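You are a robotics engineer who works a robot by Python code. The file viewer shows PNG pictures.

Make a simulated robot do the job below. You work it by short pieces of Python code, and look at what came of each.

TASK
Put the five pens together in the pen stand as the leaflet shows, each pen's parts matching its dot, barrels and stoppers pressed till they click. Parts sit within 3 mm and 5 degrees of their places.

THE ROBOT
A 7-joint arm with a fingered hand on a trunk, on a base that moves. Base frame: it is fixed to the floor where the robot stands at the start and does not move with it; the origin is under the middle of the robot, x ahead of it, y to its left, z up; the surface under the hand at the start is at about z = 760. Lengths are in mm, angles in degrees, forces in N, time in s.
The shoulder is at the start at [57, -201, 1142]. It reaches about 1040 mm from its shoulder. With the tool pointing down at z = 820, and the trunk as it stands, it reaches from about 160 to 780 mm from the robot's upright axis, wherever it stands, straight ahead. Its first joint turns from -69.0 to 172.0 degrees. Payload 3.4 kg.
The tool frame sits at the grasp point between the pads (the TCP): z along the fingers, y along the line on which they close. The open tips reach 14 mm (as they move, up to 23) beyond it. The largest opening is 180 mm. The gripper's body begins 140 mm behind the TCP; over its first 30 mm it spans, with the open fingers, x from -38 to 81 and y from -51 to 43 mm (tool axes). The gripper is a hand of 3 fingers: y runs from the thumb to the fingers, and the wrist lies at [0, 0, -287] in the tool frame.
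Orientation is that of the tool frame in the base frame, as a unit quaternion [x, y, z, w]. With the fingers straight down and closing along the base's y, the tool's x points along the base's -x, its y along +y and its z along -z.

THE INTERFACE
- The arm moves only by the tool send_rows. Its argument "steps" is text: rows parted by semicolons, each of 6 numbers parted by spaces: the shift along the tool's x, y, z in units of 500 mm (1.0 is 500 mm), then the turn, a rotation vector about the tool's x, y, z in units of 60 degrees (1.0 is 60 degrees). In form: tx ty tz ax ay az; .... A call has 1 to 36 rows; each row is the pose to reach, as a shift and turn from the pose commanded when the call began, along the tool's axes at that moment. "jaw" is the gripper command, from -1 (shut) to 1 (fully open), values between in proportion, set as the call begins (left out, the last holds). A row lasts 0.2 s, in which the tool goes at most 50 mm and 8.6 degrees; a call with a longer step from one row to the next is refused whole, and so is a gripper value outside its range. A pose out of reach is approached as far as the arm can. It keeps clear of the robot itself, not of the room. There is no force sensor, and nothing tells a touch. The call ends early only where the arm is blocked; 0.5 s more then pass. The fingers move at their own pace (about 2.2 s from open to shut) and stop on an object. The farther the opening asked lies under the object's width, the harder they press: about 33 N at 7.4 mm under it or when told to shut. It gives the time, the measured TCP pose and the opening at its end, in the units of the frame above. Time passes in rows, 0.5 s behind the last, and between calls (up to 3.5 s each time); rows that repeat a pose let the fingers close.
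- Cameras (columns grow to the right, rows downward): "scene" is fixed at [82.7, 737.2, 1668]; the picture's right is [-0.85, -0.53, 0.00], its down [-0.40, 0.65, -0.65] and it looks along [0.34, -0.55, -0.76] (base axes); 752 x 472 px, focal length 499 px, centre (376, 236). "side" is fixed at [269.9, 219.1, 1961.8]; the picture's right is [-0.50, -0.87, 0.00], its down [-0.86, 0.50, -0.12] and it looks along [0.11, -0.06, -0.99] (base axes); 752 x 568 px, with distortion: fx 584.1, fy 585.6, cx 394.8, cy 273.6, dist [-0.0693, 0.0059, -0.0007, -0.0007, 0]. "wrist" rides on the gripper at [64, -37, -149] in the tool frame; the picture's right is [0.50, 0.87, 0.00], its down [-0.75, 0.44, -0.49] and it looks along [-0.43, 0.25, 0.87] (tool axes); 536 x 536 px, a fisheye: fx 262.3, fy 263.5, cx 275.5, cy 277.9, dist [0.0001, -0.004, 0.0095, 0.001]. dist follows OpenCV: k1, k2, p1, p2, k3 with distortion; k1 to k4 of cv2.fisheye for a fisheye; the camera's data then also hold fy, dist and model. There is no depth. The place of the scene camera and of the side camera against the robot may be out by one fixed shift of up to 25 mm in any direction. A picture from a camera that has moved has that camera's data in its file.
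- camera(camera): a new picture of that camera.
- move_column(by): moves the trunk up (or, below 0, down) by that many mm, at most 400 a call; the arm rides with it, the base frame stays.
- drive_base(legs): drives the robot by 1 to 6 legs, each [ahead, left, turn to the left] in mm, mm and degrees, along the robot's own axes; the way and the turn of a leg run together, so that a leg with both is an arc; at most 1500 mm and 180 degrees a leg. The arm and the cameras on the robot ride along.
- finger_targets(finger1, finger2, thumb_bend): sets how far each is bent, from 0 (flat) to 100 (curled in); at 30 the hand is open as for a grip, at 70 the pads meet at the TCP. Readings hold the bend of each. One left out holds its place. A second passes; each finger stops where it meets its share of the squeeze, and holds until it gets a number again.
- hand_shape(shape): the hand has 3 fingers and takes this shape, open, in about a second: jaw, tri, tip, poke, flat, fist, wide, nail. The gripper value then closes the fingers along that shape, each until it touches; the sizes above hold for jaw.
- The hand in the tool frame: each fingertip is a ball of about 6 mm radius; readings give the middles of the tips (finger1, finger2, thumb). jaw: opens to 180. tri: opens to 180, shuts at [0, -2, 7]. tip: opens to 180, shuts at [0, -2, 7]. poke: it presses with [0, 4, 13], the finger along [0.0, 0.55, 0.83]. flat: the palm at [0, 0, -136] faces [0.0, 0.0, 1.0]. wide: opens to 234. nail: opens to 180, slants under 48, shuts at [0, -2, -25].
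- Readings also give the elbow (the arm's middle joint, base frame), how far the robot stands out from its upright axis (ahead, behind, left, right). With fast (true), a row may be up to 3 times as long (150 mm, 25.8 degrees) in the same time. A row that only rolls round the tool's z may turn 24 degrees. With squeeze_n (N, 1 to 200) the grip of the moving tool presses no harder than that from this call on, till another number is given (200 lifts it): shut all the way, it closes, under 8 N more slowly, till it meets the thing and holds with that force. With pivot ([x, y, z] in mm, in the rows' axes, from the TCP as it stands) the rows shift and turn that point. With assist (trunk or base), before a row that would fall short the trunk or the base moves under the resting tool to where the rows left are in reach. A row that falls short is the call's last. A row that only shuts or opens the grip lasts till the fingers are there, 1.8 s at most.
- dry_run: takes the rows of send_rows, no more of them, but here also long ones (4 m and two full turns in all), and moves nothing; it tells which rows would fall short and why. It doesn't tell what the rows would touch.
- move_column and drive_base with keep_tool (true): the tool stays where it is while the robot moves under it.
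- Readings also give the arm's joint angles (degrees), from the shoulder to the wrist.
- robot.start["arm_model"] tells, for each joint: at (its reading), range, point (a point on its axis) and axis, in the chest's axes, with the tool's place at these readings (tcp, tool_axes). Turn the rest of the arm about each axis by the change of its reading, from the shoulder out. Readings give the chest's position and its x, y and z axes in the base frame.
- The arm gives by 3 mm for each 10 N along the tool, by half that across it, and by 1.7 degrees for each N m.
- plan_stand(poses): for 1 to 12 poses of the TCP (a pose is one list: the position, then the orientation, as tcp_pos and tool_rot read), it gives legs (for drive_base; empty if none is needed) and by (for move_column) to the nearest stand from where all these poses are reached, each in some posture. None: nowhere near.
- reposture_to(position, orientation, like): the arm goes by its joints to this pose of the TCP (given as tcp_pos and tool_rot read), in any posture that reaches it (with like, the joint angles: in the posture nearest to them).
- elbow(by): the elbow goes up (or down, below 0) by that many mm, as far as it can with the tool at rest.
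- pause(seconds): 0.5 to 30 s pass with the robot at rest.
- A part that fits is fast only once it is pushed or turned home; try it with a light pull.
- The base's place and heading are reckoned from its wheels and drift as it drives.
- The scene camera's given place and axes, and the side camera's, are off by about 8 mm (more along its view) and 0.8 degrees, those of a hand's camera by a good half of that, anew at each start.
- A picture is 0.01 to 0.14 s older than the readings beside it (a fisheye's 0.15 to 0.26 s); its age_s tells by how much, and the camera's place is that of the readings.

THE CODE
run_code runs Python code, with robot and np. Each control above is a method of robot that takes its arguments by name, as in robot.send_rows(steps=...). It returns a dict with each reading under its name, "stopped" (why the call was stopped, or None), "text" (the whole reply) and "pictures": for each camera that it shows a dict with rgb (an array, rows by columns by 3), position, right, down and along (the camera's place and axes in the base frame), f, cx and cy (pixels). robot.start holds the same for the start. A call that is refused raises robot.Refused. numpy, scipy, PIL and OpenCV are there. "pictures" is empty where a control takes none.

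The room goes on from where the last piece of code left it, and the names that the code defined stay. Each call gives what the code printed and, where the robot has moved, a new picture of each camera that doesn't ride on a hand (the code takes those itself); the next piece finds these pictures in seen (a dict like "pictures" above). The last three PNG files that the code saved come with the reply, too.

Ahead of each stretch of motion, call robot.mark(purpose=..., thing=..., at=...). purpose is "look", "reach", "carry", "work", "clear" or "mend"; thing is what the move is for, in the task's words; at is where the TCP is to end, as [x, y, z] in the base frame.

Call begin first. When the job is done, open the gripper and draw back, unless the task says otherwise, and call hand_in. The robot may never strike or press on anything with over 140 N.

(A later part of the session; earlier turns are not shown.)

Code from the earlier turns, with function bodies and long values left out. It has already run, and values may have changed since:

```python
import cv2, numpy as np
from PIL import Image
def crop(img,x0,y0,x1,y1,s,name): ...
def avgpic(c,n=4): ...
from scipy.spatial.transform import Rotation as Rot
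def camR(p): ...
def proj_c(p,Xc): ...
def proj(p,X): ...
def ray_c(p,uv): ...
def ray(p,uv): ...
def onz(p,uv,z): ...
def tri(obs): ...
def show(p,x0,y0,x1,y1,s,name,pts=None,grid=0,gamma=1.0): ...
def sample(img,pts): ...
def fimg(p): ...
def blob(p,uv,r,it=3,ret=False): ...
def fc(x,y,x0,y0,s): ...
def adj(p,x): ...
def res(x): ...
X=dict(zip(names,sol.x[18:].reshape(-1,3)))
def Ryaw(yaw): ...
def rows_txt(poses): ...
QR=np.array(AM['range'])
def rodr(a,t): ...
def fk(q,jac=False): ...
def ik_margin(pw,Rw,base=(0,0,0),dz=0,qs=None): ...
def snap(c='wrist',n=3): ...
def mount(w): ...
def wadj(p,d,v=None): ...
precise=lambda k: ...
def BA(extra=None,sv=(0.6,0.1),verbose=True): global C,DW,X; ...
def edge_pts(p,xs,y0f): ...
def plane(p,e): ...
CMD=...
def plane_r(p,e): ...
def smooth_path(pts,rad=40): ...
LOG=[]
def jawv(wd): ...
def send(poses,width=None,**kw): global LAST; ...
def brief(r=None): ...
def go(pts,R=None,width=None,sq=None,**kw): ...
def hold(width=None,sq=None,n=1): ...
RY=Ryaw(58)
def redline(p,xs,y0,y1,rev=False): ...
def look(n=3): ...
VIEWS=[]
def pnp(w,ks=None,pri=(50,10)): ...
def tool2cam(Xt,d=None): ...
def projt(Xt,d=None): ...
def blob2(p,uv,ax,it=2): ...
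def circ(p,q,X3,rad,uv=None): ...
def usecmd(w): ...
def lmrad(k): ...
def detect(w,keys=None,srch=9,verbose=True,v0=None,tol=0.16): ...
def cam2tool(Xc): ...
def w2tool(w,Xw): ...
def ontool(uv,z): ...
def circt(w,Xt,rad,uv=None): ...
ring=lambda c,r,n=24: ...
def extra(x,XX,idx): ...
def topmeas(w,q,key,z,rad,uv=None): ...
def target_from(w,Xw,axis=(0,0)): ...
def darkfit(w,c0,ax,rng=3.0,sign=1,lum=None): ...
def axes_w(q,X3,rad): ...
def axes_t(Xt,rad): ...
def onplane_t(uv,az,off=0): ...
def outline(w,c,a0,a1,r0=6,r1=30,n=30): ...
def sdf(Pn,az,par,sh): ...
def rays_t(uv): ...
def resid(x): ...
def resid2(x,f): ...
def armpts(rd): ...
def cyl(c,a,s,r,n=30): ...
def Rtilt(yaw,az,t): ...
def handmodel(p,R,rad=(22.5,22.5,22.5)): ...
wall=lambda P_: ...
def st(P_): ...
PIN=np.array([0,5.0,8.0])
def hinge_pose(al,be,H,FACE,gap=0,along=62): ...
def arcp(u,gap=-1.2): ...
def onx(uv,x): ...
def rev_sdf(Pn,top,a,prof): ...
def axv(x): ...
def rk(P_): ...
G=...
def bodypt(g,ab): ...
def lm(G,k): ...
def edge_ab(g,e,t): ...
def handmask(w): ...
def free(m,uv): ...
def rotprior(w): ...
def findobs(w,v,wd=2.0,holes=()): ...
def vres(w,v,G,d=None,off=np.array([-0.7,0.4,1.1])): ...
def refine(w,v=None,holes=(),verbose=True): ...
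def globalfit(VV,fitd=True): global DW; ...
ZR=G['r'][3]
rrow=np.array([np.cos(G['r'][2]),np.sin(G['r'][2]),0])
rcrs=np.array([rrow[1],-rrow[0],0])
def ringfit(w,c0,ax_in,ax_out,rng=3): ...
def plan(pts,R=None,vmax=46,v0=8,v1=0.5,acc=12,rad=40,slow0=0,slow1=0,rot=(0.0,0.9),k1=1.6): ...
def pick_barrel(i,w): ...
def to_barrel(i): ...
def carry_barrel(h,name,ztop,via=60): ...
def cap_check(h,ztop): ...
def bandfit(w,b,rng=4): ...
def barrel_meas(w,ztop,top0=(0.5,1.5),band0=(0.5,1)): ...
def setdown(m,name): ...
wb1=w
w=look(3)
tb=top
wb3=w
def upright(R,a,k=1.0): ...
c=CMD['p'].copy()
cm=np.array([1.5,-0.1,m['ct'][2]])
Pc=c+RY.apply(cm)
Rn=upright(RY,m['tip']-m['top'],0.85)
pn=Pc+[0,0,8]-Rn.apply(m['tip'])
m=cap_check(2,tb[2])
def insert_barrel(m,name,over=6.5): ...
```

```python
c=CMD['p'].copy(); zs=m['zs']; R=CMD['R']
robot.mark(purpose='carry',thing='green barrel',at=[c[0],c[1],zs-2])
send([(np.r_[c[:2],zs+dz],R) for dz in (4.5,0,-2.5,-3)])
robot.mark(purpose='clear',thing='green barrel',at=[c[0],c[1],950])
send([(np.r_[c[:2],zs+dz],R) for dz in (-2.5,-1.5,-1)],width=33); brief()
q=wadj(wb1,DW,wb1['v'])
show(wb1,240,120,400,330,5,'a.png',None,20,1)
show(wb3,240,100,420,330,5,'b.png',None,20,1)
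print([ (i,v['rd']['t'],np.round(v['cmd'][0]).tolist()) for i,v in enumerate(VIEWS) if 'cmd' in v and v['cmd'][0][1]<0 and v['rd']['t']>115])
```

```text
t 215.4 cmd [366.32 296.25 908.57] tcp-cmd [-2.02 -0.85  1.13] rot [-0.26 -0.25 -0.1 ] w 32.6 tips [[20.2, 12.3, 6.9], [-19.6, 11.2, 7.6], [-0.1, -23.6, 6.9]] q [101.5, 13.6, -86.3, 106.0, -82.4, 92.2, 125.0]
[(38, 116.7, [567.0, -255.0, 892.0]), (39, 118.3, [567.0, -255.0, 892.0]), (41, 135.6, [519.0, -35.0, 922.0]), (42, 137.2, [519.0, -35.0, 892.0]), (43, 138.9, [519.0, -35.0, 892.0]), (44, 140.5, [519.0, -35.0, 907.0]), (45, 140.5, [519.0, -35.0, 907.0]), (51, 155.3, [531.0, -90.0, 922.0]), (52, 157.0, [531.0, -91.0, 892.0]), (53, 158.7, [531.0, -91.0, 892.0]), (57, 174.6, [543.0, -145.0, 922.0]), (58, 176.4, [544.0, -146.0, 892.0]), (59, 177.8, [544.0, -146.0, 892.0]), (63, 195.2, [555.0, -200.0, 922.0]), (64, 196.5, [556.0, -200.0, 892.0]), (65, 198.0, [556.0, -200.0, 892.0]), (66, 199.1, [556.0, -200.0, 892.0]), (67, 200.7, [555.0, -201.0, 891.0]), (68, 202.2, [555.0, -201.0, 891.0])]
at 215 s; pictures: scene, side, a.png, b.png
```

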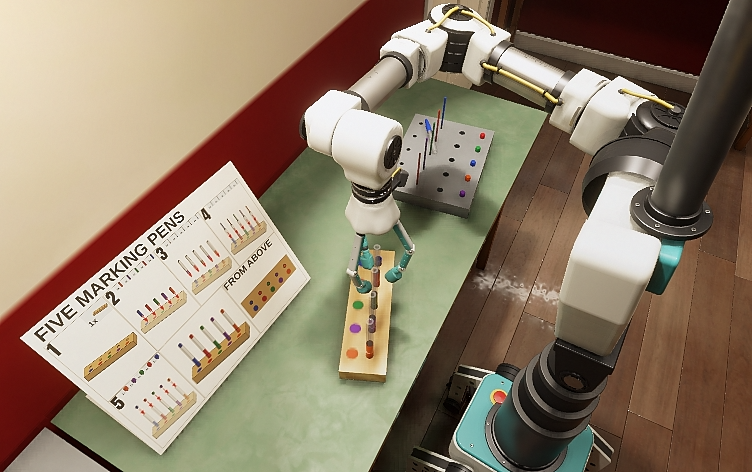

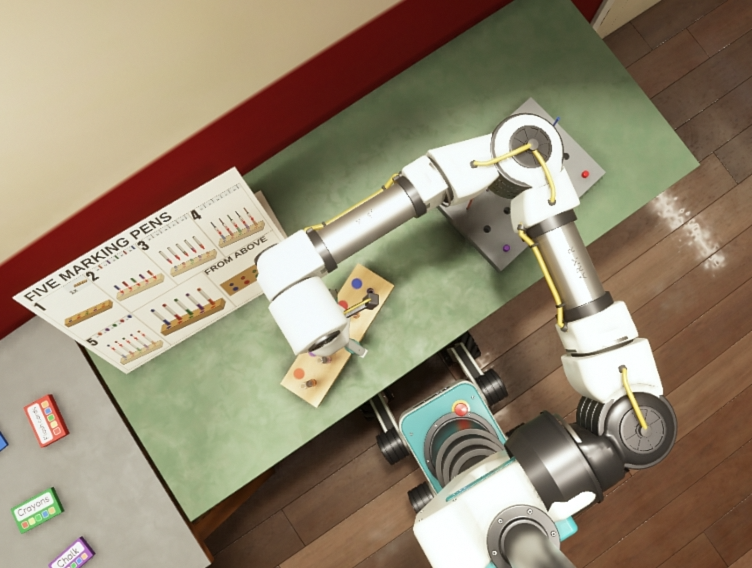

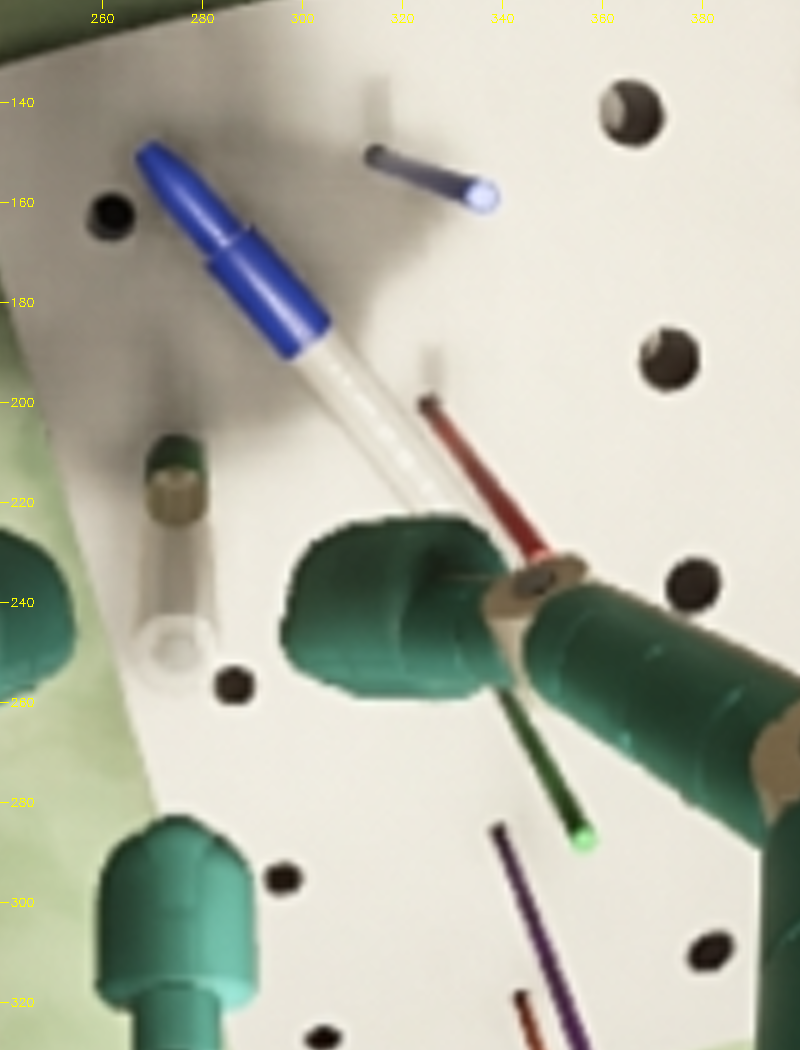

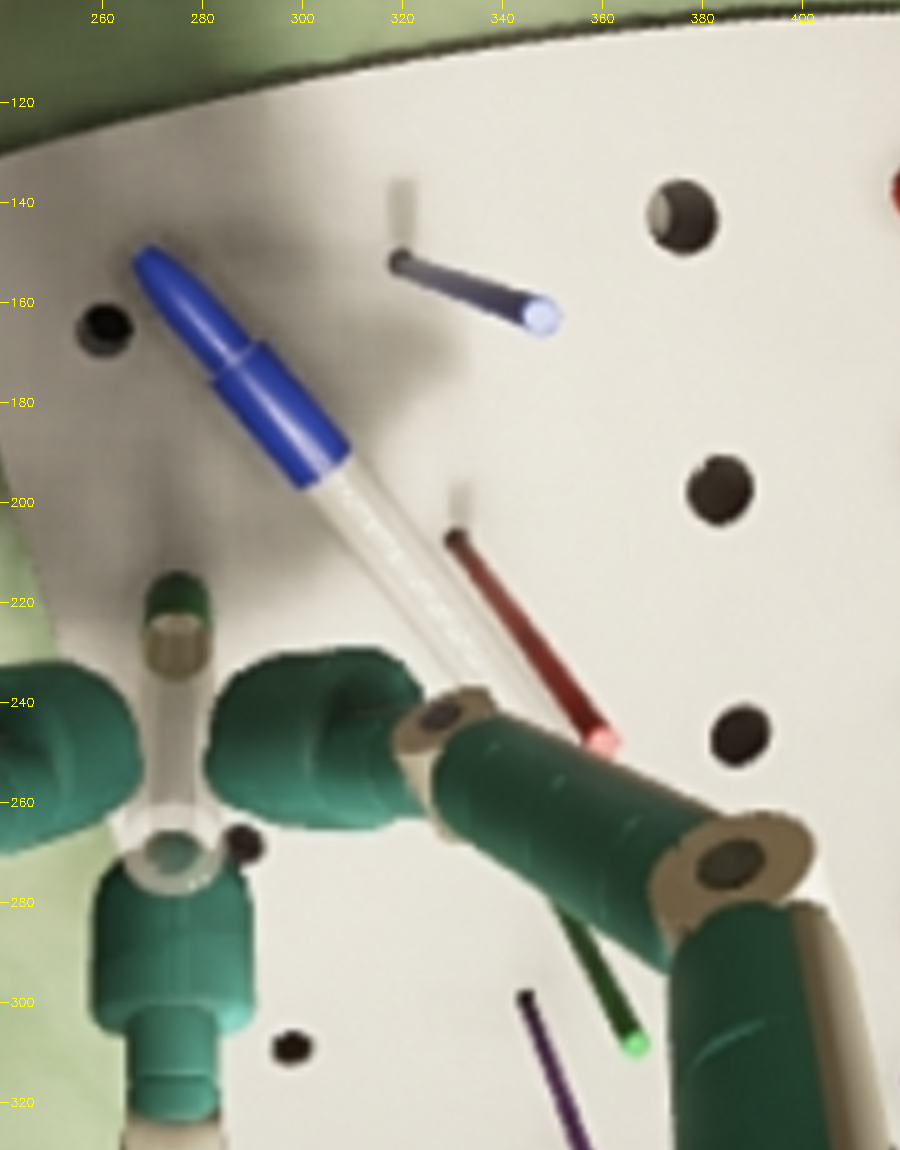

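```python
RV=[41,42,45,51,52,57,58,63,64,67,68]
Q={}
for i in RV:
    v=VIEWS[i]; usecmd(v); Q[i]=refine(v,verbose=False)
rows=[]
for k in range(5):
    row=[]
    for i in RV:
        u=proj(Q[i],X[f'rt{k}'])[0]
        row.append(show(VIEWS[i],u[0]-14,u[1]-14,u[0]+14,u[1]+14,6,None,[u])[:168,:168] if 0<u[0]<536 and 0<u[1]<536 else np.zeros((168,168,3),np.uint8))
    rows.append(np.hstack([cv2.resize(r_,(168,168)) for r_ in row]))
Image.fromarray(np.vstack(rows)).save('a.png')
```

```text
at 215 s; pictures: a.png
```

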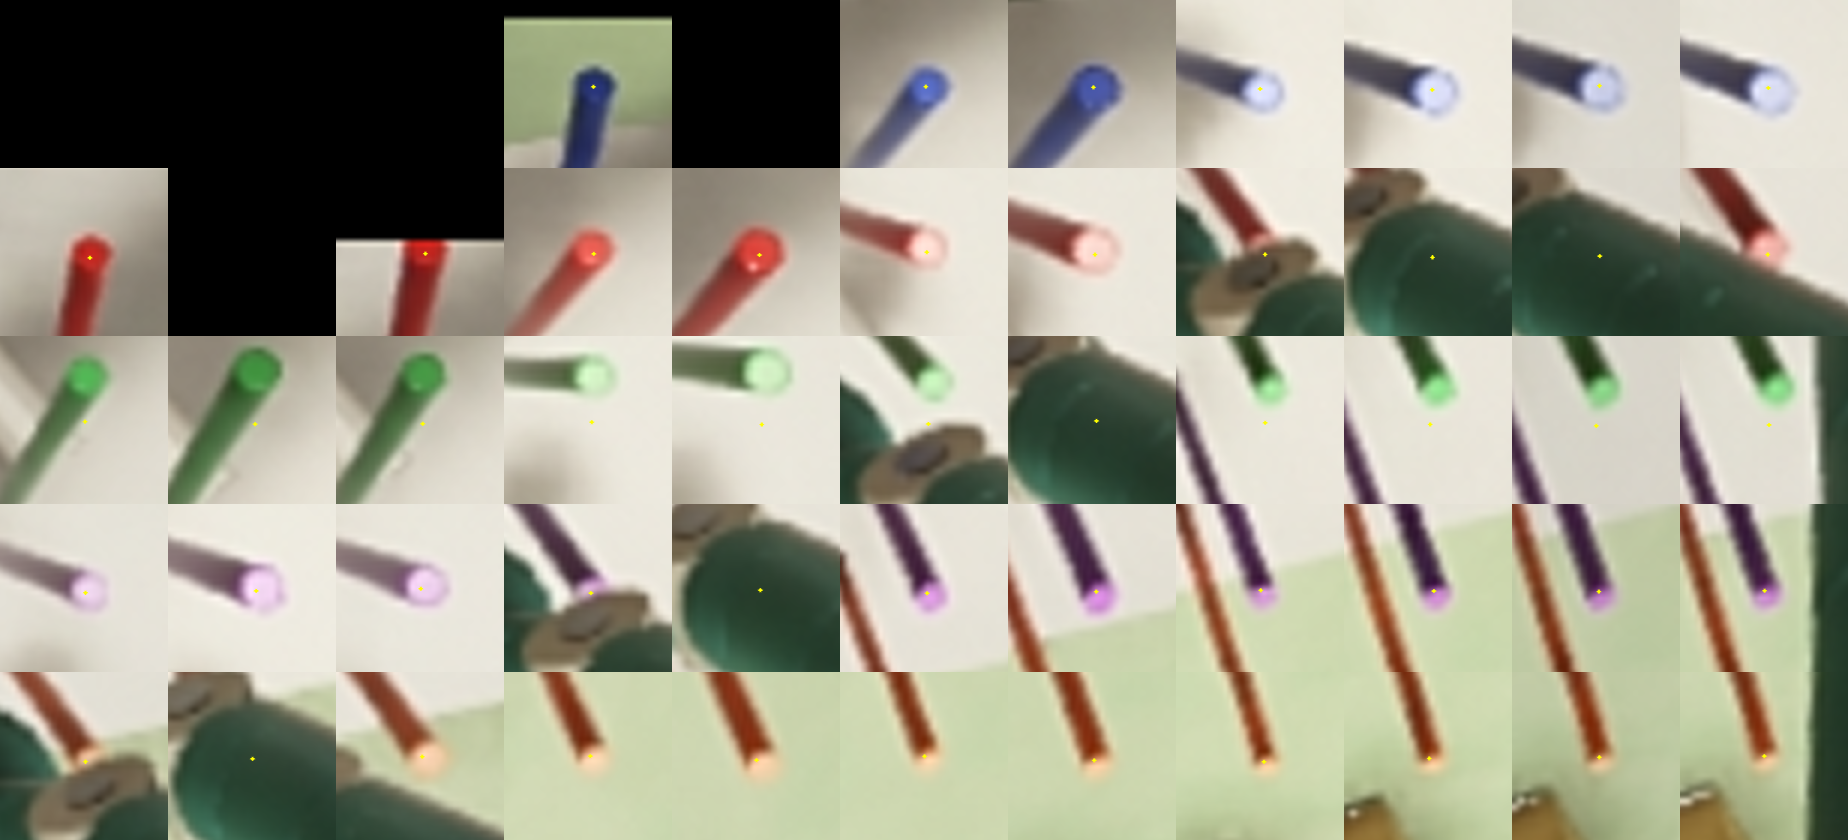

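```python
good={0:[51,57,58,63,64,67,68],1:[41,51,52,57,58],2:[41,42,45,51,52,57,63,64,67,68],3:[41,42,45,57,58,63,64,67,68],4:[45,51,52,57,58,63,64,67,68]}
RT={}
X['rt2']=X['rt2']+[1,-5,0]
for k in range(5):
    P=X[f'rt{k}'].copy()
    for it in range(3):
        obs=[]; ds=[]
        for i in good[k]:
            c,dr,res=circ(VIEWS[i],Q[i],P,2.4); obs.append((Q[i],c)); ds.append(dr/np.linalg.norm(axes_w(Q[i],P,1),axis=0).mean())
        P,res=tri(obs)
    RT[k]=P; print(k,P,rk(P),np.round(np.median(ds)+2.4,2),np.abs(res).max(1))
# feet
def foot(k): return X['rh0']+rrow*56.1*k+rcrs*57.25
for k in range(5): print(k,foot(k),RT[k]-foot(k))
rows=[]
for k in range(5):
    row=[]
    for i in RV:
        u=proj(Q[i],foot(k))[0]
        row.append(show(VIEWS[i],u[0]-10,u[1]-10,u[0]+10,u[1]+10,8,None,[u]) if 0<u[0]<536 and 0<u[1]<536 else np.zeros((160,160,3),np.uint8))
    rows.append(np.hstack([cv2.resize(r_,(160,160)) for r_ in row]))
Image.fromarray(np.vstack(rows)).save('a.png')
N0=np.array([558,-270.5,799.4]); ub=np.array([-0.629,0.777,0]); nb=np.array([0.777,0.629,0])
def barrel_pts(q,N0,ub):
    P=[]
    for s_,r_ in ((0,2.2),(26,4.5),(26,6.3),(53,6.3),(70,6.3),(90,6.3),(110,6.3),(130,6.3)):
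        c=N0+ub*s_; v=c-q['position']; n=np.cross(ub,v); n/=np.linalg.norm(n); P+= [c+n*r_,c-n*r_]
    return proj(q,np.array(P))
ims=[]
for i in (42,52,58,68):
    u=proj(Q[i],N0+ub*65)[0]; ims.append(cv2.resize(show(VIEWS[i],u[0]-60,u[1]-75,u[0]+60,u[1]+75,4,None,barrel_pts(Q[i],N0,ub)),(480,600)))
Image.fromarray(np.hstack(ims)).save('b.png')
```

```text
0 [ 509.77 -265.35  891.71] [[ 1.8 56.7]] 2.35 [0.3 0.2 0.2 0.2 0.2 0.1 0.1]
1 [ 497.62 -210.6   891.6 ] [[57.88 56.65]] 2.27 [0.  0.2 0.2 0.3 0.3]
2 [ 485.42 -161.03  891.36] [[108.92  55.45]] 2.32 [0.2 0.3 0.2 0.3 0.4 0.2 0.  0.1 0.4 0.2]
3 [ 472.94 -100.37  886.57] [[170.83  56.37]] 2.38 [0.9 1.5 1.5 0.7 0.9 0.4 0.3 1.3 0.4]
4 [463.   -49.33 890.39] [[222.82  57.68]] 2.2 [0.9 0.4 0.1 0.2 0.3 0.2 0.3 0.1 0.2]
0 [ 510.7  -266.98  793.08] [-0.93  1.64 98.63]
1 [ 498.59 -212.21  793.08] [-0.97  1.61 98.52]
2 [ 486.47 -157.43  793.08] [-1.05 -3.59 98.28]
3 [ 474.35 -102.66  793.08] [-1.41  2.28 93.5 ]
4 [462.23 -47.88 793.08] [ 0.76 -1.45 97.31]
at 215 s; pictures: a.png, b.png
```

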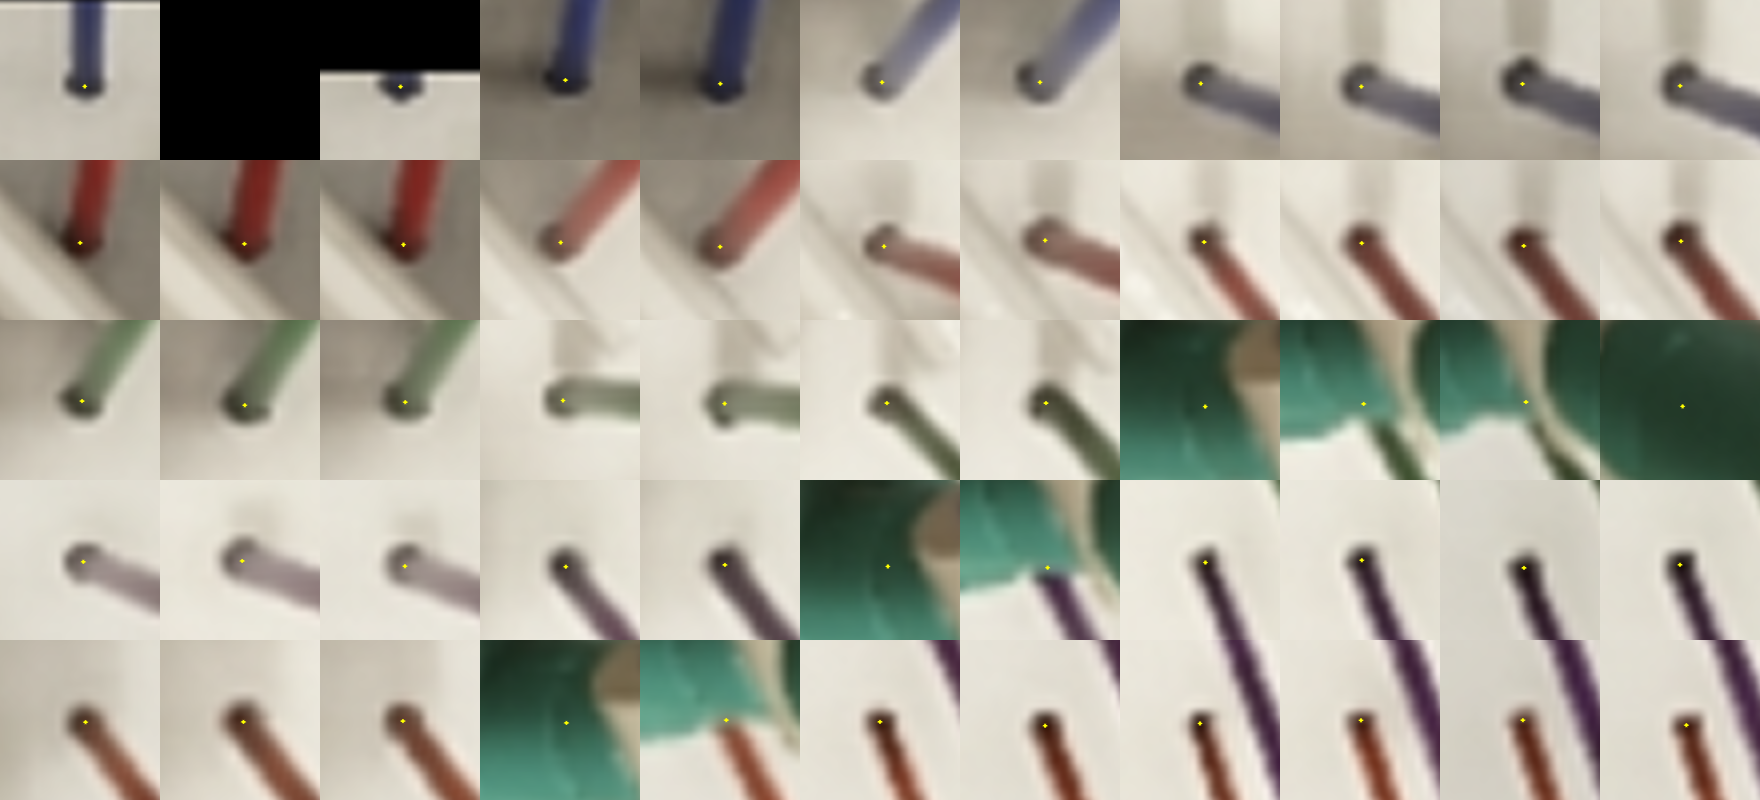

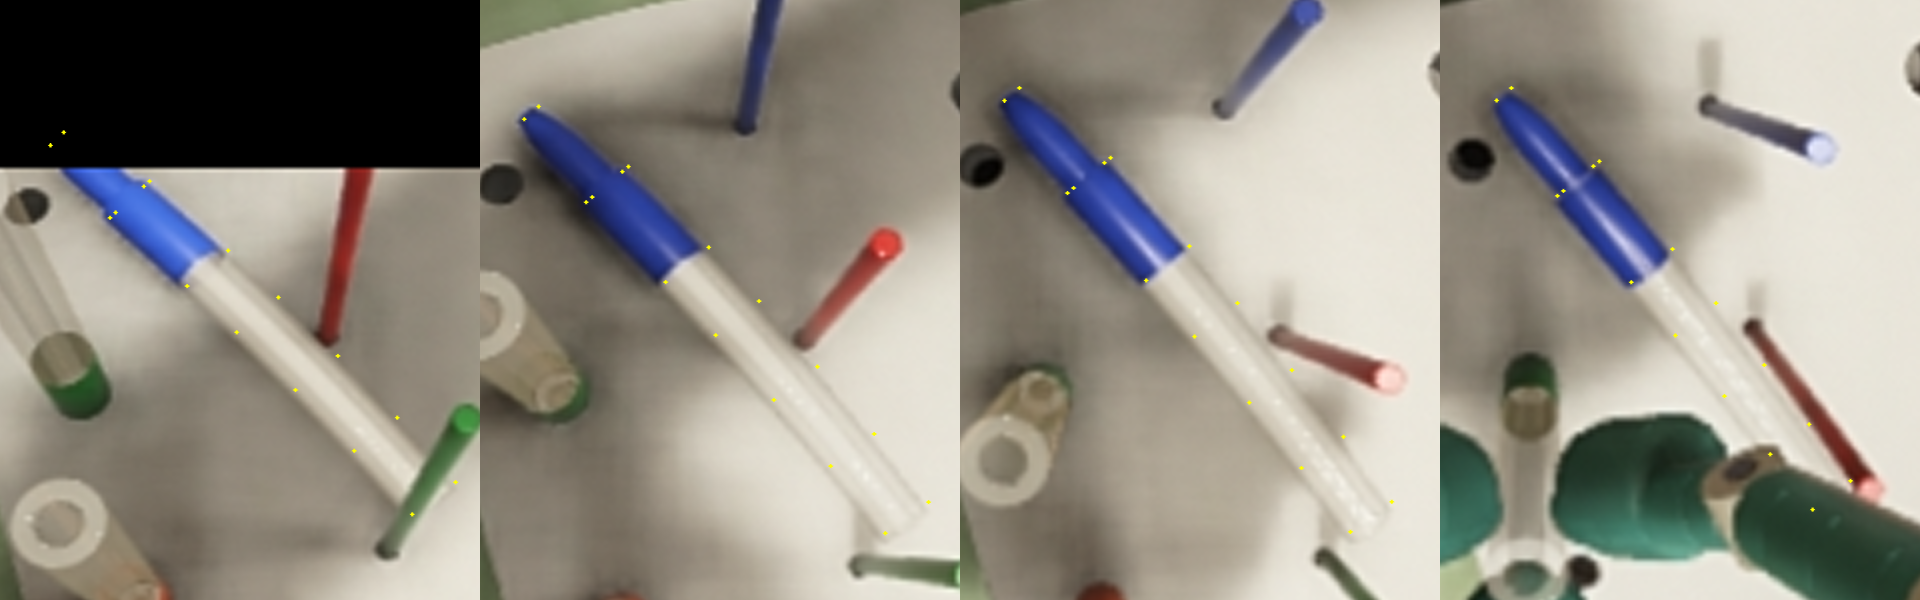

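```python
def sil(q,N0,ub,s_,r_):
    c=N0+ub*np.array(s_)[:,None]; v=c-q['position']; n=np.cross(ub,v); n/=np.linalg.norm(n,axis=1)[:,None]
    return proj(q,c+n*r_),proj(q,c-n*r_)
def bscore(x,views,ss):
    N=N0+nb*x[0]+[0,0,x[3]]; u=ub+nb*x[1]/100; u=u/np.linalg.norm(u); t=0
    for i in views:
        f=fimg(VIEWS[i])
        a1,b1=sil(Q[i],N,u,ss,x[2]-0.5); a2,b2=sil(Q[i],N,u,ss,x[2]+0.5)
        for p1,p2 in ((a1,a2),(b1,b2)): t+=np.sqrt(np.linalg.norm(sample(f,p1)-sample(f,p2),axis=1)).mean()
    return -t
from scipy.optimize import minimize
s=minimize(lambda x:bscore(x,[42,51,52,57,58,63,68],np.linspace(30,50,10))+1.5*bscore(x,[41,42,45,51,52,57,58],np.linspace(58,120,20)),[0.3,0.3,5.9,0],method='Nelder-Mead',options=dict(initial_simplex=np.array([0.3,0.3,5.9,0])+np.vstack([np.zeros(4),0.3*np.eye(4)])))
print(s.x); x=s.x
N1=N0+nb*x[0]+[0,0,x[3]]; u1=ub+nb*x[1]/100; u1/=np.linalg.norm(u1); n1=np.array([u1[1],-u1[0],0]); RB=x[2]
def barrel_pts(q,N0,ub,L=132):
    P=[]
    for s_,r_ in ((1,2.2),(27,RB),(54,RB),(70,RB),(90,RB),(110,RB),(L,RB)):
        c=N0+ub*s_; v=c-q['position']; n=np.cross(ub,v); n/=np.linalg.norm(n); P+= [c+n*r_,c-n*r_]
    return proj(q,np.array(P))
ims=[]
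for i in (42,51,52,58):
    u=proj(Q[i],N1+u1*115)[0]; ims.append(cv2.resize(show(VIEWS[i],u[0]-25,u[1]-25,u[0]+25,u[1]+25,9,None,barrel_pts(Q[i],N1,u1),gamma=2.5),(450,450)))
Image.fromarray(np.hstack(ims)).save('b.png')
for k in (0,1,2): print(k,[(np.round((P-N1)@u1,1),np.round((P-N1)@n1,1)) for P in (foot(k),RT[k])])
print(N1,u1,np.degrees(np.arctan2(u1[1],u1[0])))
```

```text
[ 1.5  -0.66  6.3  -0.05]
0 [(np.float64(32.7), np.float64(-35.8)), (np.float64(34.6), np.float64(-35.5))]
1 [(np.float64(82.8), np.float64(-10.5)), (np.float64(84.6), np.float64(-10.2))]
2 [(np.float64(132.8), np.float64(14.9)), (np.float64(130.7), np.float64(11.8))]
[ 559.17 -269.55  799.35] [-0.63  0.77  0.  ] 129.36894080052343
at 215 s; pictures: b.png
```

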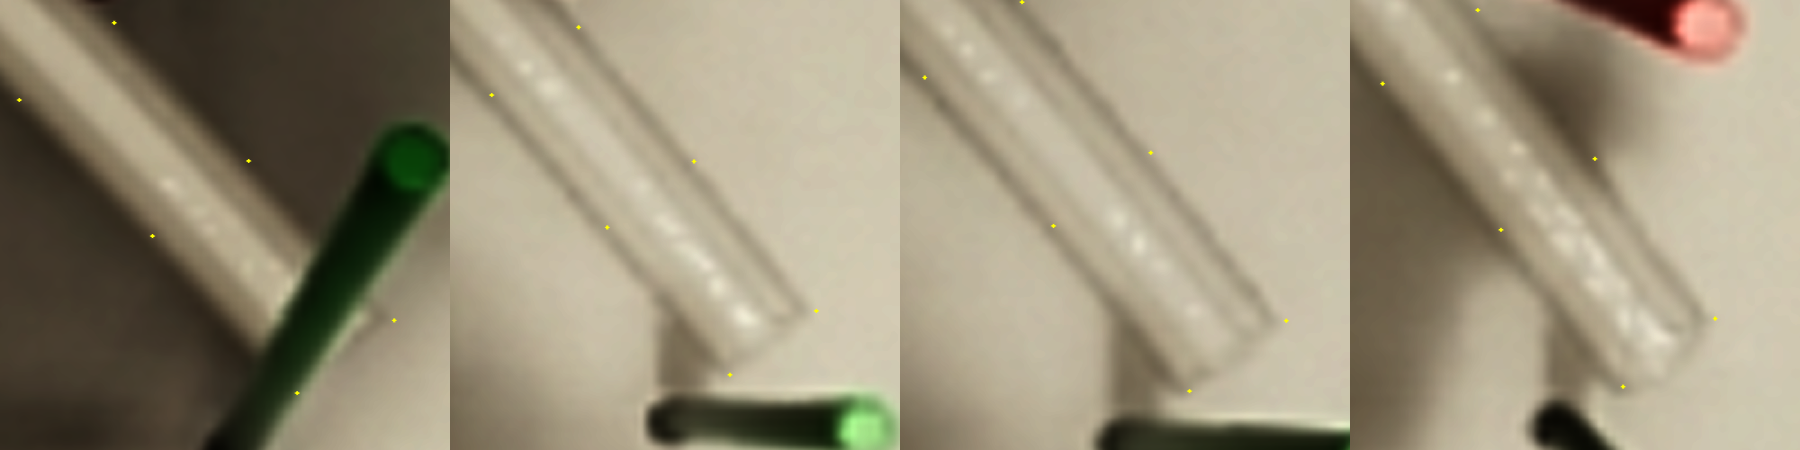

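```python
seenw=set()
for p_,R_,r in LOG:
    k=round(r['grip_width']/4)
    if k not in seenw and r['grip_width']>20: seenw.add(k); print(r['grip_width'],r['fingertips'],r.get('shape'))
print(robot.start['fingertips'],robot.start['grip_width'])
print(QR)
print(rk(X['k1']),rk(X['k2']),rk(X['k0']))
print({k:(np.round(v,2).tolist() if not isinstance(v,dict) else v) for k,v in G.items()} if isinstance(G,dict) else G)
print(PIN)
```

```text
33.4 [[19.9, 10.6, 6.7], [-20.0, 11.7, 7.7], [-0.2, -22.9, 7.1]] jaw
35.4 [[21.5, 11.8, 7.6], [-21.4, 13.3, 7.1], [-0.1, -24.4, 7.5]] jaw
23.1 [[23.1, 12.3, 6.9], [-12.3, 11.1, 7.7], [-0.5, -14.3, 6.7]] jaw
26.8 [[18.2, 9.8, 7.2], [-17.1, 10.0, 6.8], [0.3, -18.8, 7.0]] jaw
[[83.0, 47.8, 6.0], [-83.2, 47.7, 7.7], [-0.3, -96.5, 6.7]] 179.8
[[ -66.  170.]
 [ -23.  147.]
 [-147.  147.]
 [   2.  144.]
 [-164.  164.]
 [-115.  115.]
 [-172.  172.]]
[[263.34 -79.04]] [[263.39 139.86]] [[-37.8 -80.2]]
{'s': [414.07, 204.77, 2.05, 794.95, 51.87, 32.03, -36.05, 243.29, -32.55, 52.47], 'r': [454.8, -279.35, 1.79, 793.08, 56.1, -0.0, -37.79, 262.02, -80.12, 140.29]}
[0. 5. 8.]
at 215 s; pictures: none, as the robot has not moved
```

```python
azb=np.degrees(np.arctan2(-u1[1],-u1[0])); yawb=azb-210+360
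Rb=Rtilt(yawb,azb,4); Bt=np.array([np.cos(np.radians(-30)),np.sin(np.radians(-30)),0])
print(azb,yawb,Rb.apply(Bt))
PINb=Bt*6.2+[0,0,7.5]
pin=N1+u1*108; pg=pin-Rb.apply(PINb)-np.array([-0.9,1.2,0]); pg[2]=ZR+15.5; print(pg)
robot.mark(purpose='mend',thing='blue barrel',at=pg.tolist())
c=CMD['p'].copy()
go([[c[0],c[1],968],[pg[0],pg[1],962],[pg[0],pg[1],920]],R=Rb,width=48,sq=8,rad=28,vmax=46,acc=11,v0=7,rot=(0.2,0.85))
w=look(4); usecmd(w); q=refine(w)
print('pin',w2tool(w,pin),'red',w2tool(w,RT[1]),'green',w2tool(w,RT[2]))
show(w,175,130,375,340,5,'a.png',np.vstack([barrel_pts(q,N1,u1),proj(q,RT[1]),proj(q,RT[2]),proj(q,RT[0])]),20);
```

```text
-50.63105919947658 99.36894080052343 [ 0.63 -0.77 -0.07]
[ 487.97 -182.89  808.58]
t 219.3 cmd [ 487.97 -182.89  920.  ] tcp-cmd [0.33 1.09 1.9 ] rot [-0.06  0.15  0.13] w 46.6 tips [[25.6, 15.2, 7.0], [-26.1, 15.1, 7.7], [0.1, -30.9, 6.1]] q [94.2, 72.3, -76.1, 95.5, -86.4, 102.4, 14.4]
t 219.3 v [-0.13  2.14  2.37 -0.29  0.14  0.21] sd [0.52 0.45 0.28] lines [('r', 0, 36), ('r', 1, 23), ('r', 2, 27), ('r', 3, 23)] ['rh0', 'rh1', 'rh3'] med 0.23
pin [[ 11.71  -7.31 122.15]] red [[31.87 -6.56 28.59]] green [[-18.94  -2.83  31.81]]
at 219 s; pictures: scene, side, a.png
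```

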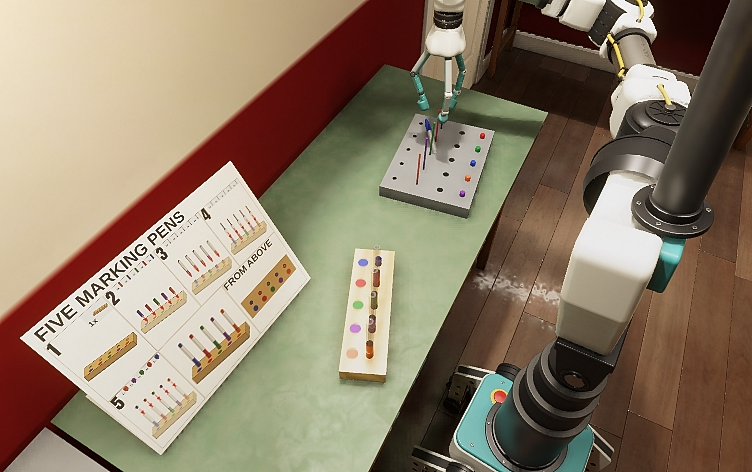

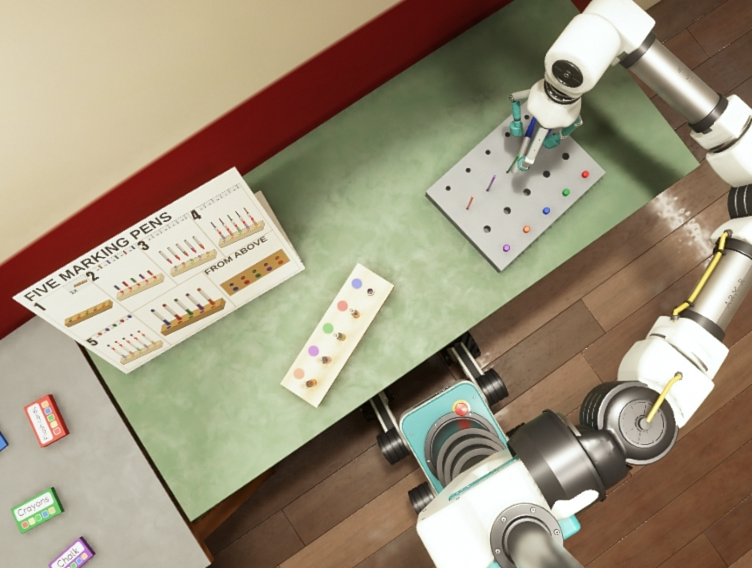

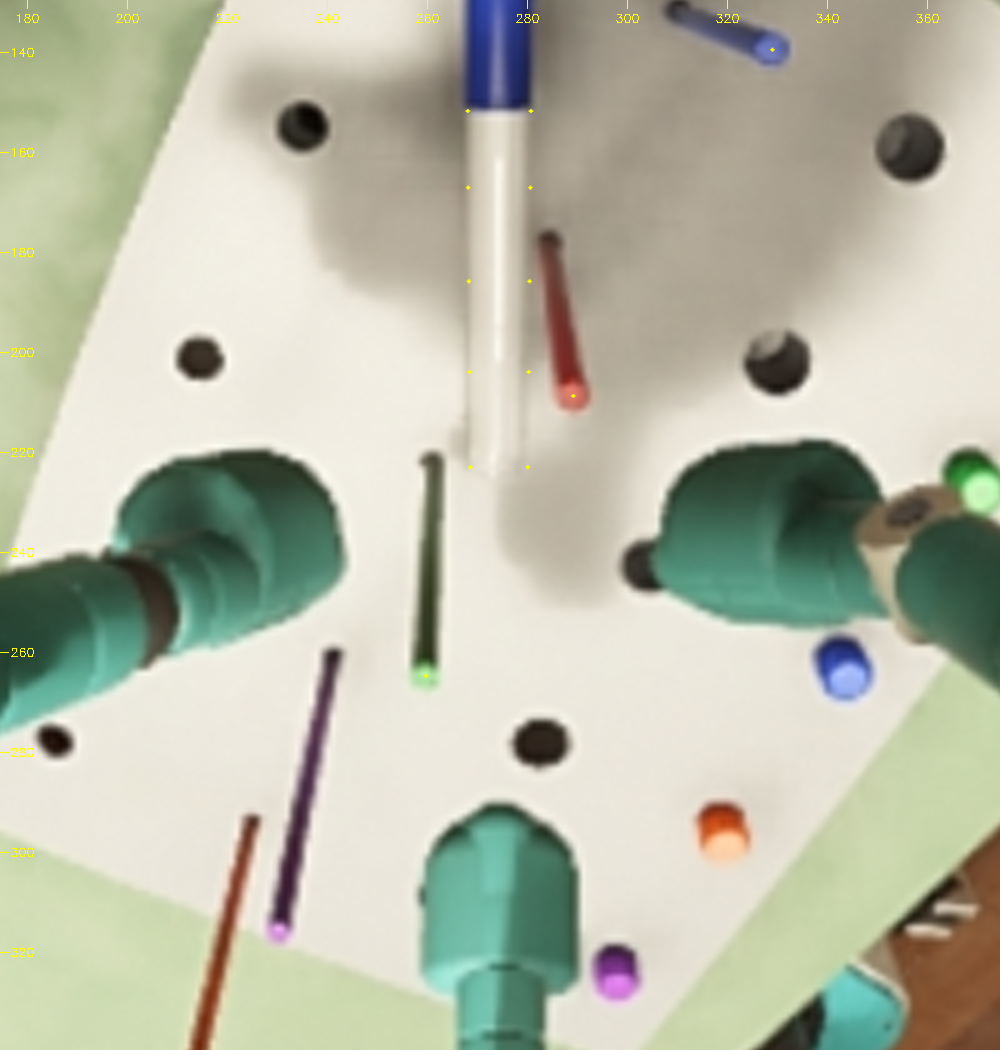

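```python
wA=w; VIEWS_blue=[len(VIEWS)-1]
c=CMD['p'].copy(); d=Rb.apply([-0.6,-0.2,0])*[1,1,0]
go([np.r_[(c+d)[:2],900],np.r_[(c+d)[:2],811]],rad=5,vmax=22,acc=5,v0=6)
w=look(4); usecmd(w); q=refine(w)
print('pin',w2tool(w,pin),'red',w2tool(w,foot(1)),'green',w2tool(w,foot(2)))
show(w,175,130,375,340,5,'a.png',np.vstack([barrel_pts(q,N1,u1),proj(q,foot(1)),proj(q,foot(2))]),20);
Image.fromarray(w['rgb']).resize((1072,1072),Image.BICUBIC).save('b.png')
```

```text
t 221.5 cmd [ 488.07 -182.26  811.  ] tcp-cmd [ 1.33 -0.94  2.1 ] rot [-0.15  0.22  0.13] w 47.1 tips [[25.6, 15.2, 7.0], [-26.1, 15.1, 7.7], [0.1, -30.9, 6.1]] q [85.3, 73.2, -81.6, 96.0, -90.3, 88.9, 13.2]
t 221.5 v [-0.71  1.25  2.47 -0.23  0.15  0.18] sd [0.29 0.2  0.17] lines [('r', 0, 36), ('r', 1, 18), ('r', 2, 25), ('r', 3, 18)] ['rh0', 'rh2'] med 0.22
pin [[ 5.64 -3.66 13.56]] red [[33.05 -7.35 18.14]] green [[-22.89  -4.54  21.43]]
at 222 s; pictures: scene, side, a.png, b.png
```

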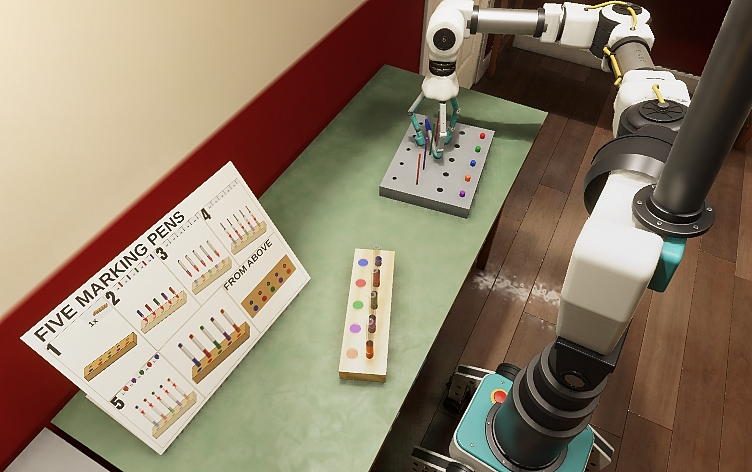

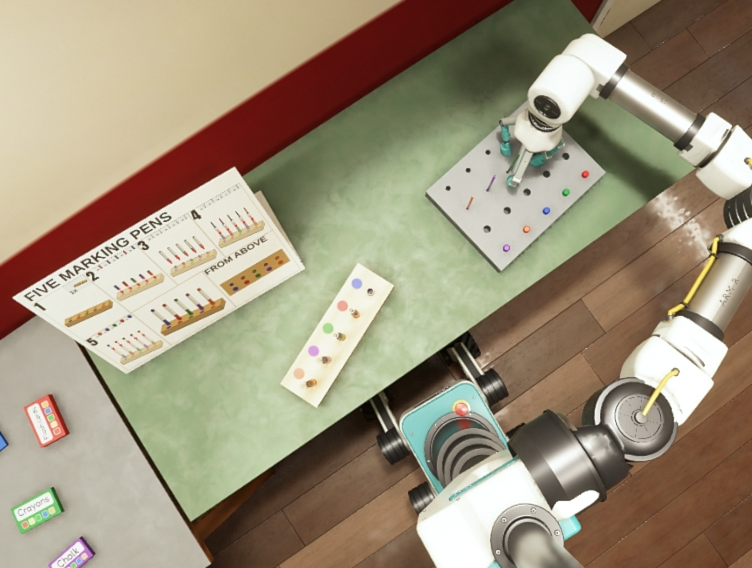

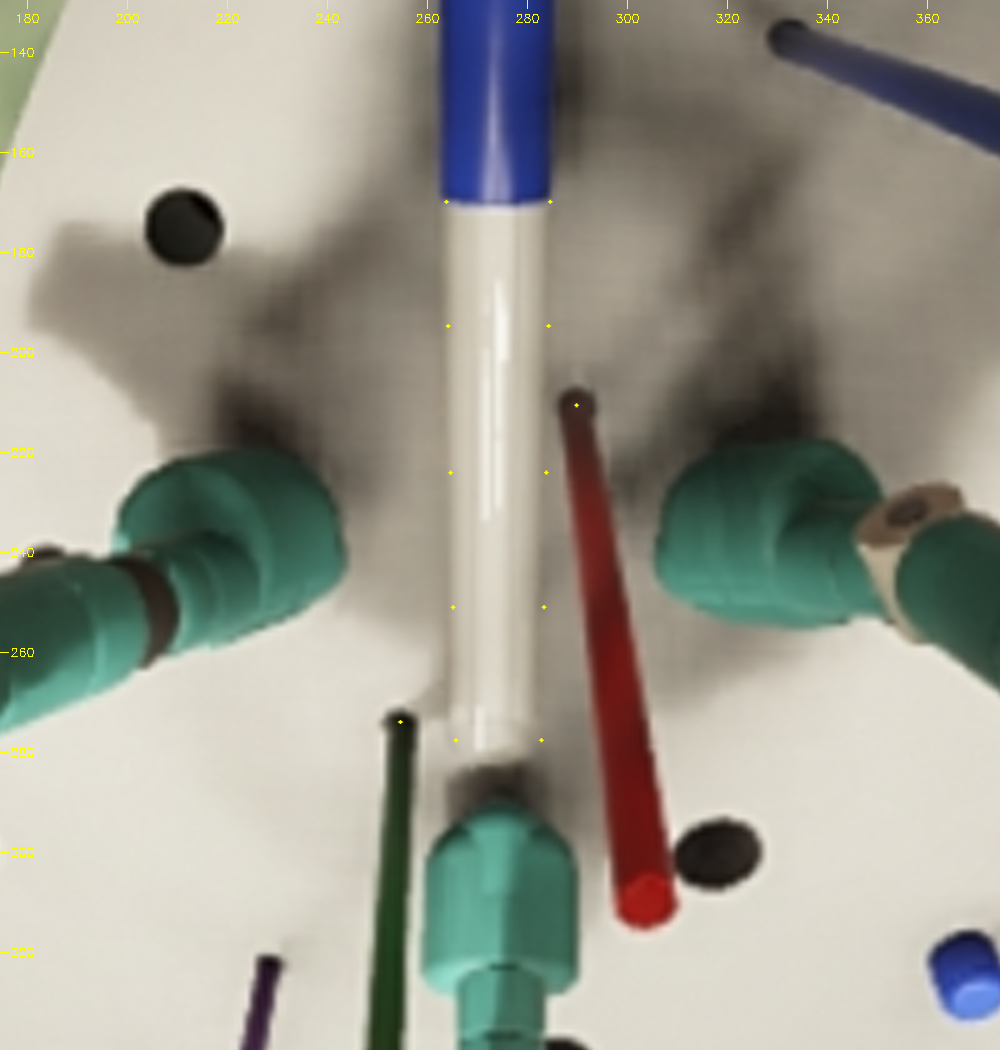

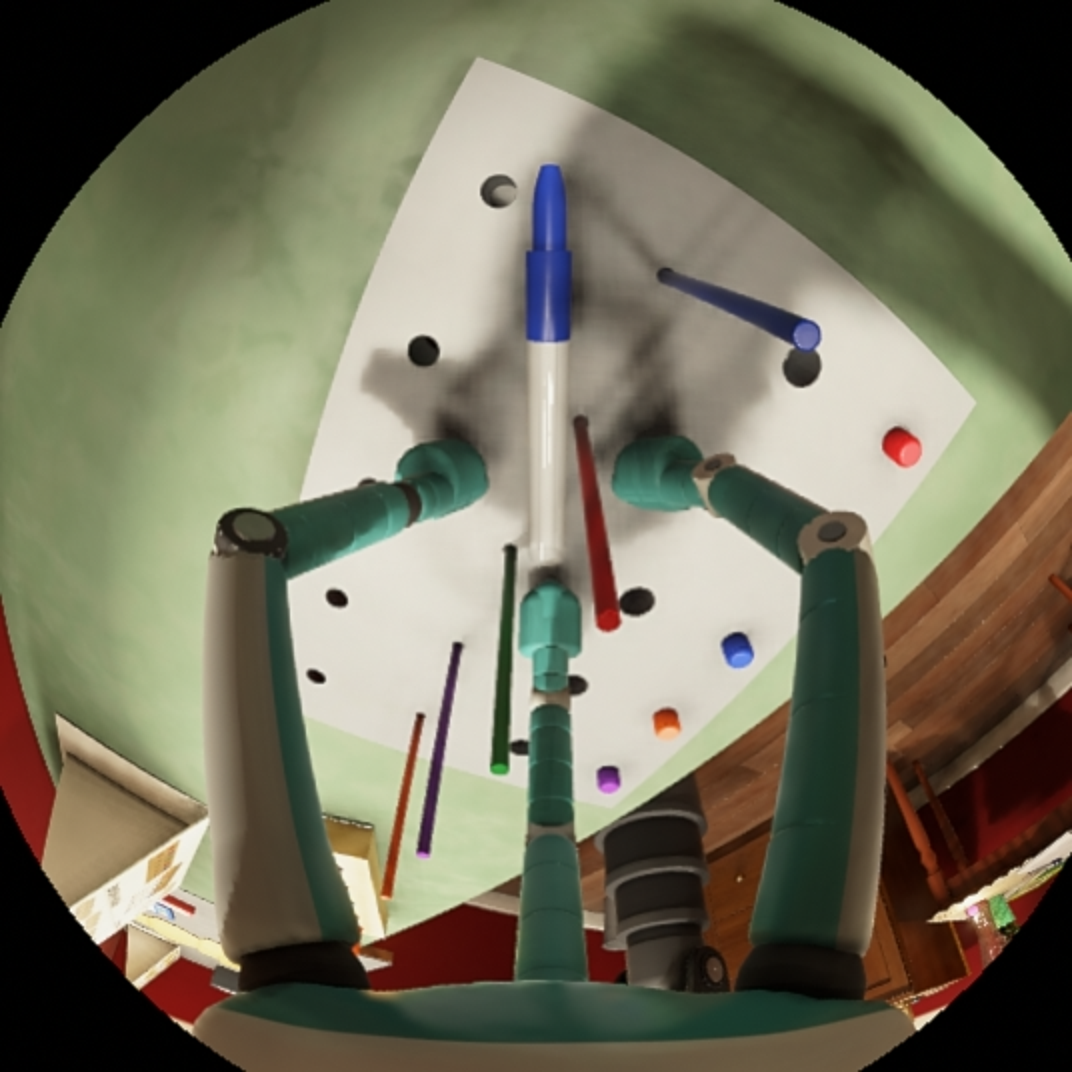

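```python
c=CMD['p'].copy(); d=Rb.apply([-0.4,-0.7,0])*[1,1,0]
send([(np.r_[(c+d)[:2],808.5],Rb)]*2); brief()
r=robot.finger_targets(finger1=71,thumb_bend=68); LAST=r; brief(); print(r['bend'])
w=look(4); usecmd(w); q=refine(w)
print('pin',w2tool(w,pin))
show(w,175,130,375,340,5,'a.png',np.vstack([barrel_pts(q,N1,u1),proj(q,foot(1)),proj(q,foot(2))]),20);
```

```text
t 222.1 cmd [ 488.7  -181.75  808.5 ] tcp-cmd [-0.3  -0.85  0.5 ] rot [-0.06  0.15  0.06] w 47.1 tips [[25.6, 15.2, 7.0], [-26.1, 15.1, 7.7], [0.1, -30.9, 6.1]] q [85.1, 73.1, -81.7, 96.1, -90.4, 88.6, 13.3]
t 223.6 cmd [ 488.7  -181.75  808.5 ] tcp-cmd [ 0.1  -0.95  0.5 ] rot [-0.22  0.13  0.13] w 9.1 tips [[6.2, 4.7, 7.3], [-26.1, 15.1, 7.7], [-0.6, -18.0, 9.3]] q [85.1, 73.1, -81.6, 96.0, -90.4, 88.5, 13.3]
[69.0, 60.0, 66.0]
t 223.6 v [-0.53  1.14  1.11 -0.18  0.06  0.16] sd [0.26 0.19 0.15] lines [('r', 0, 36), ('r', 1, 15), ('r', 2, 23), ('r', 3, 19)] ['rh0', 'rh2'] med 0.21
pin [[ 5.8  -2.38  9.71]]
at 224 s; pictures: scene, side, a.png
```

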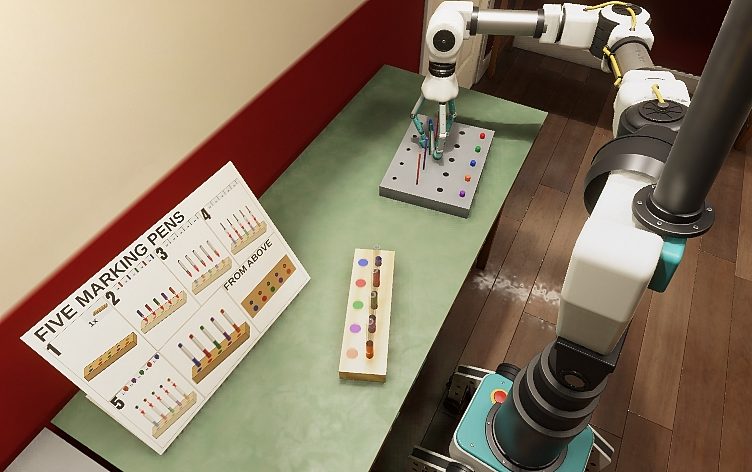

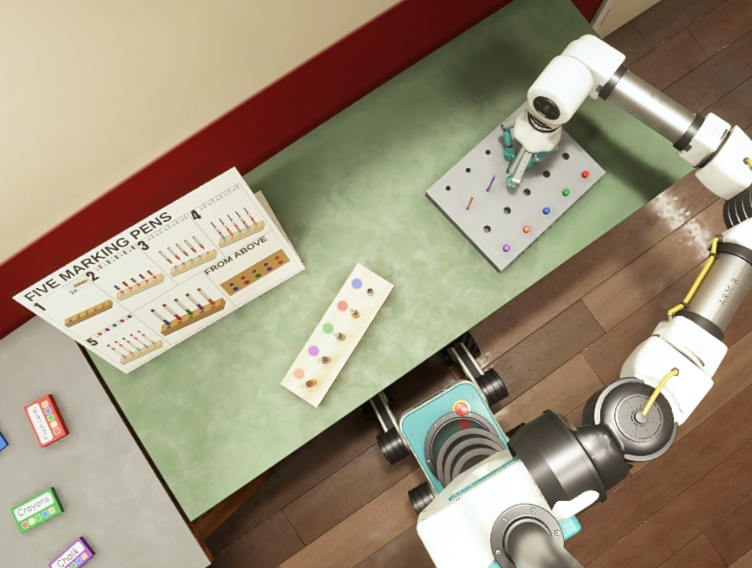

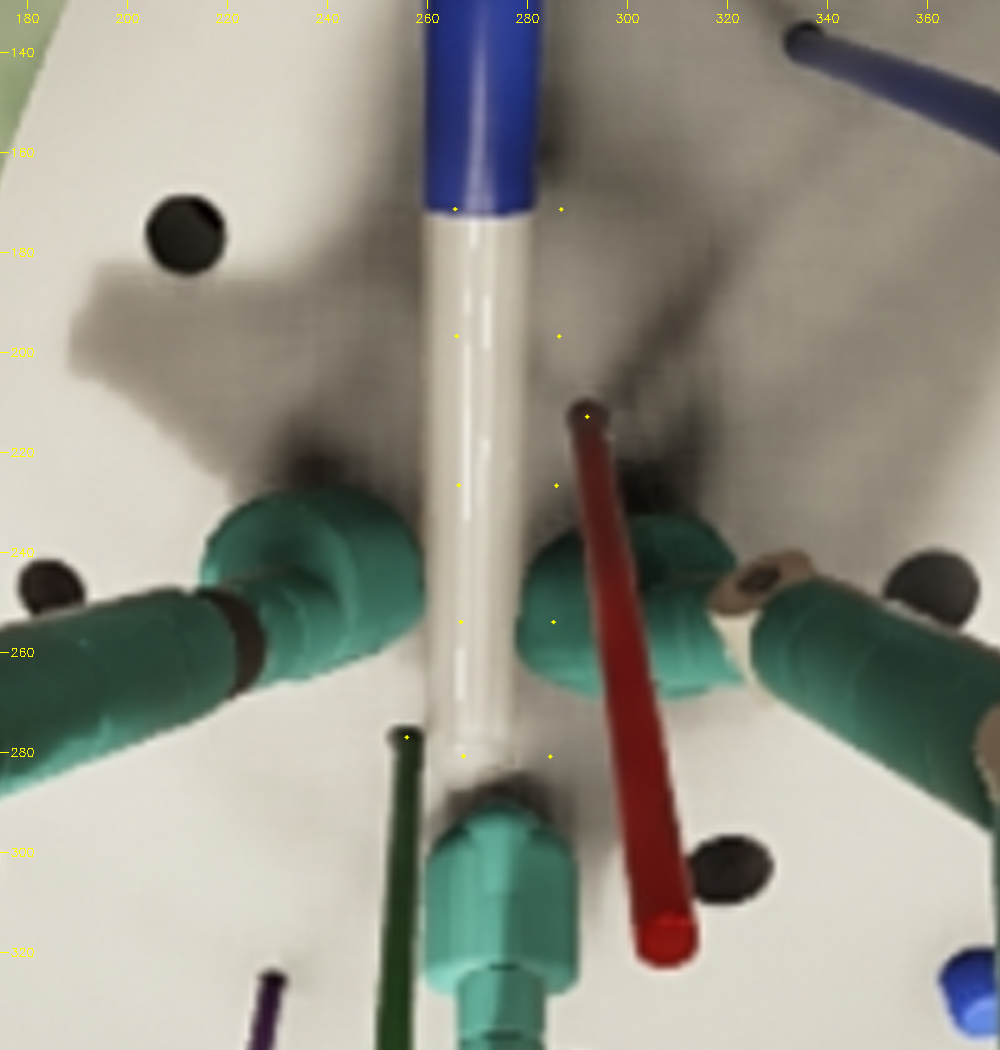

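```python
r=robot.finger_targets(finger1=67.5); LAST=r; brief(); print(r['bend'])
w=look(4); usecmd(w); q=refine(w)
print('pin',w2tool(w,pin))
show(w,175,130,375,340,5,'a.png',np.vstack([barrel_pts(q,N1,u1),proj(q,foot(1)),proj(q,foot(2))]),20);
```

```text
t 225.0 cmd [ 488.7  -181.75  808.5 ] tcp-cmd [ 0.   -0.95  0.2 ] rot [-0.05  0.15  0.22] w 13.0 tips [[11.9, 8.6, 6.7], [-26.1, 15.1, 7.7], [-0.5, -18.3, 8.1]] q [85.1, 73.1, -81.7, 96.0, -90.4, 88.6, 13.3]
[67.0, 60.0, 66.0]
t 225.0 v [-0.55  1.22  0.83 -0.19  0.07  0.19] sd [0.26 0.19 0.16] lines [('r', 0, 36), ('r', 1, 13), ('r', 2, 24), ('r', 3, 19)] ['rh0', 'rh2'] med 0.23
pin [[ 5.81 -2.43  9.42]]
at 225 s; pictures: scene, side, a.png
```

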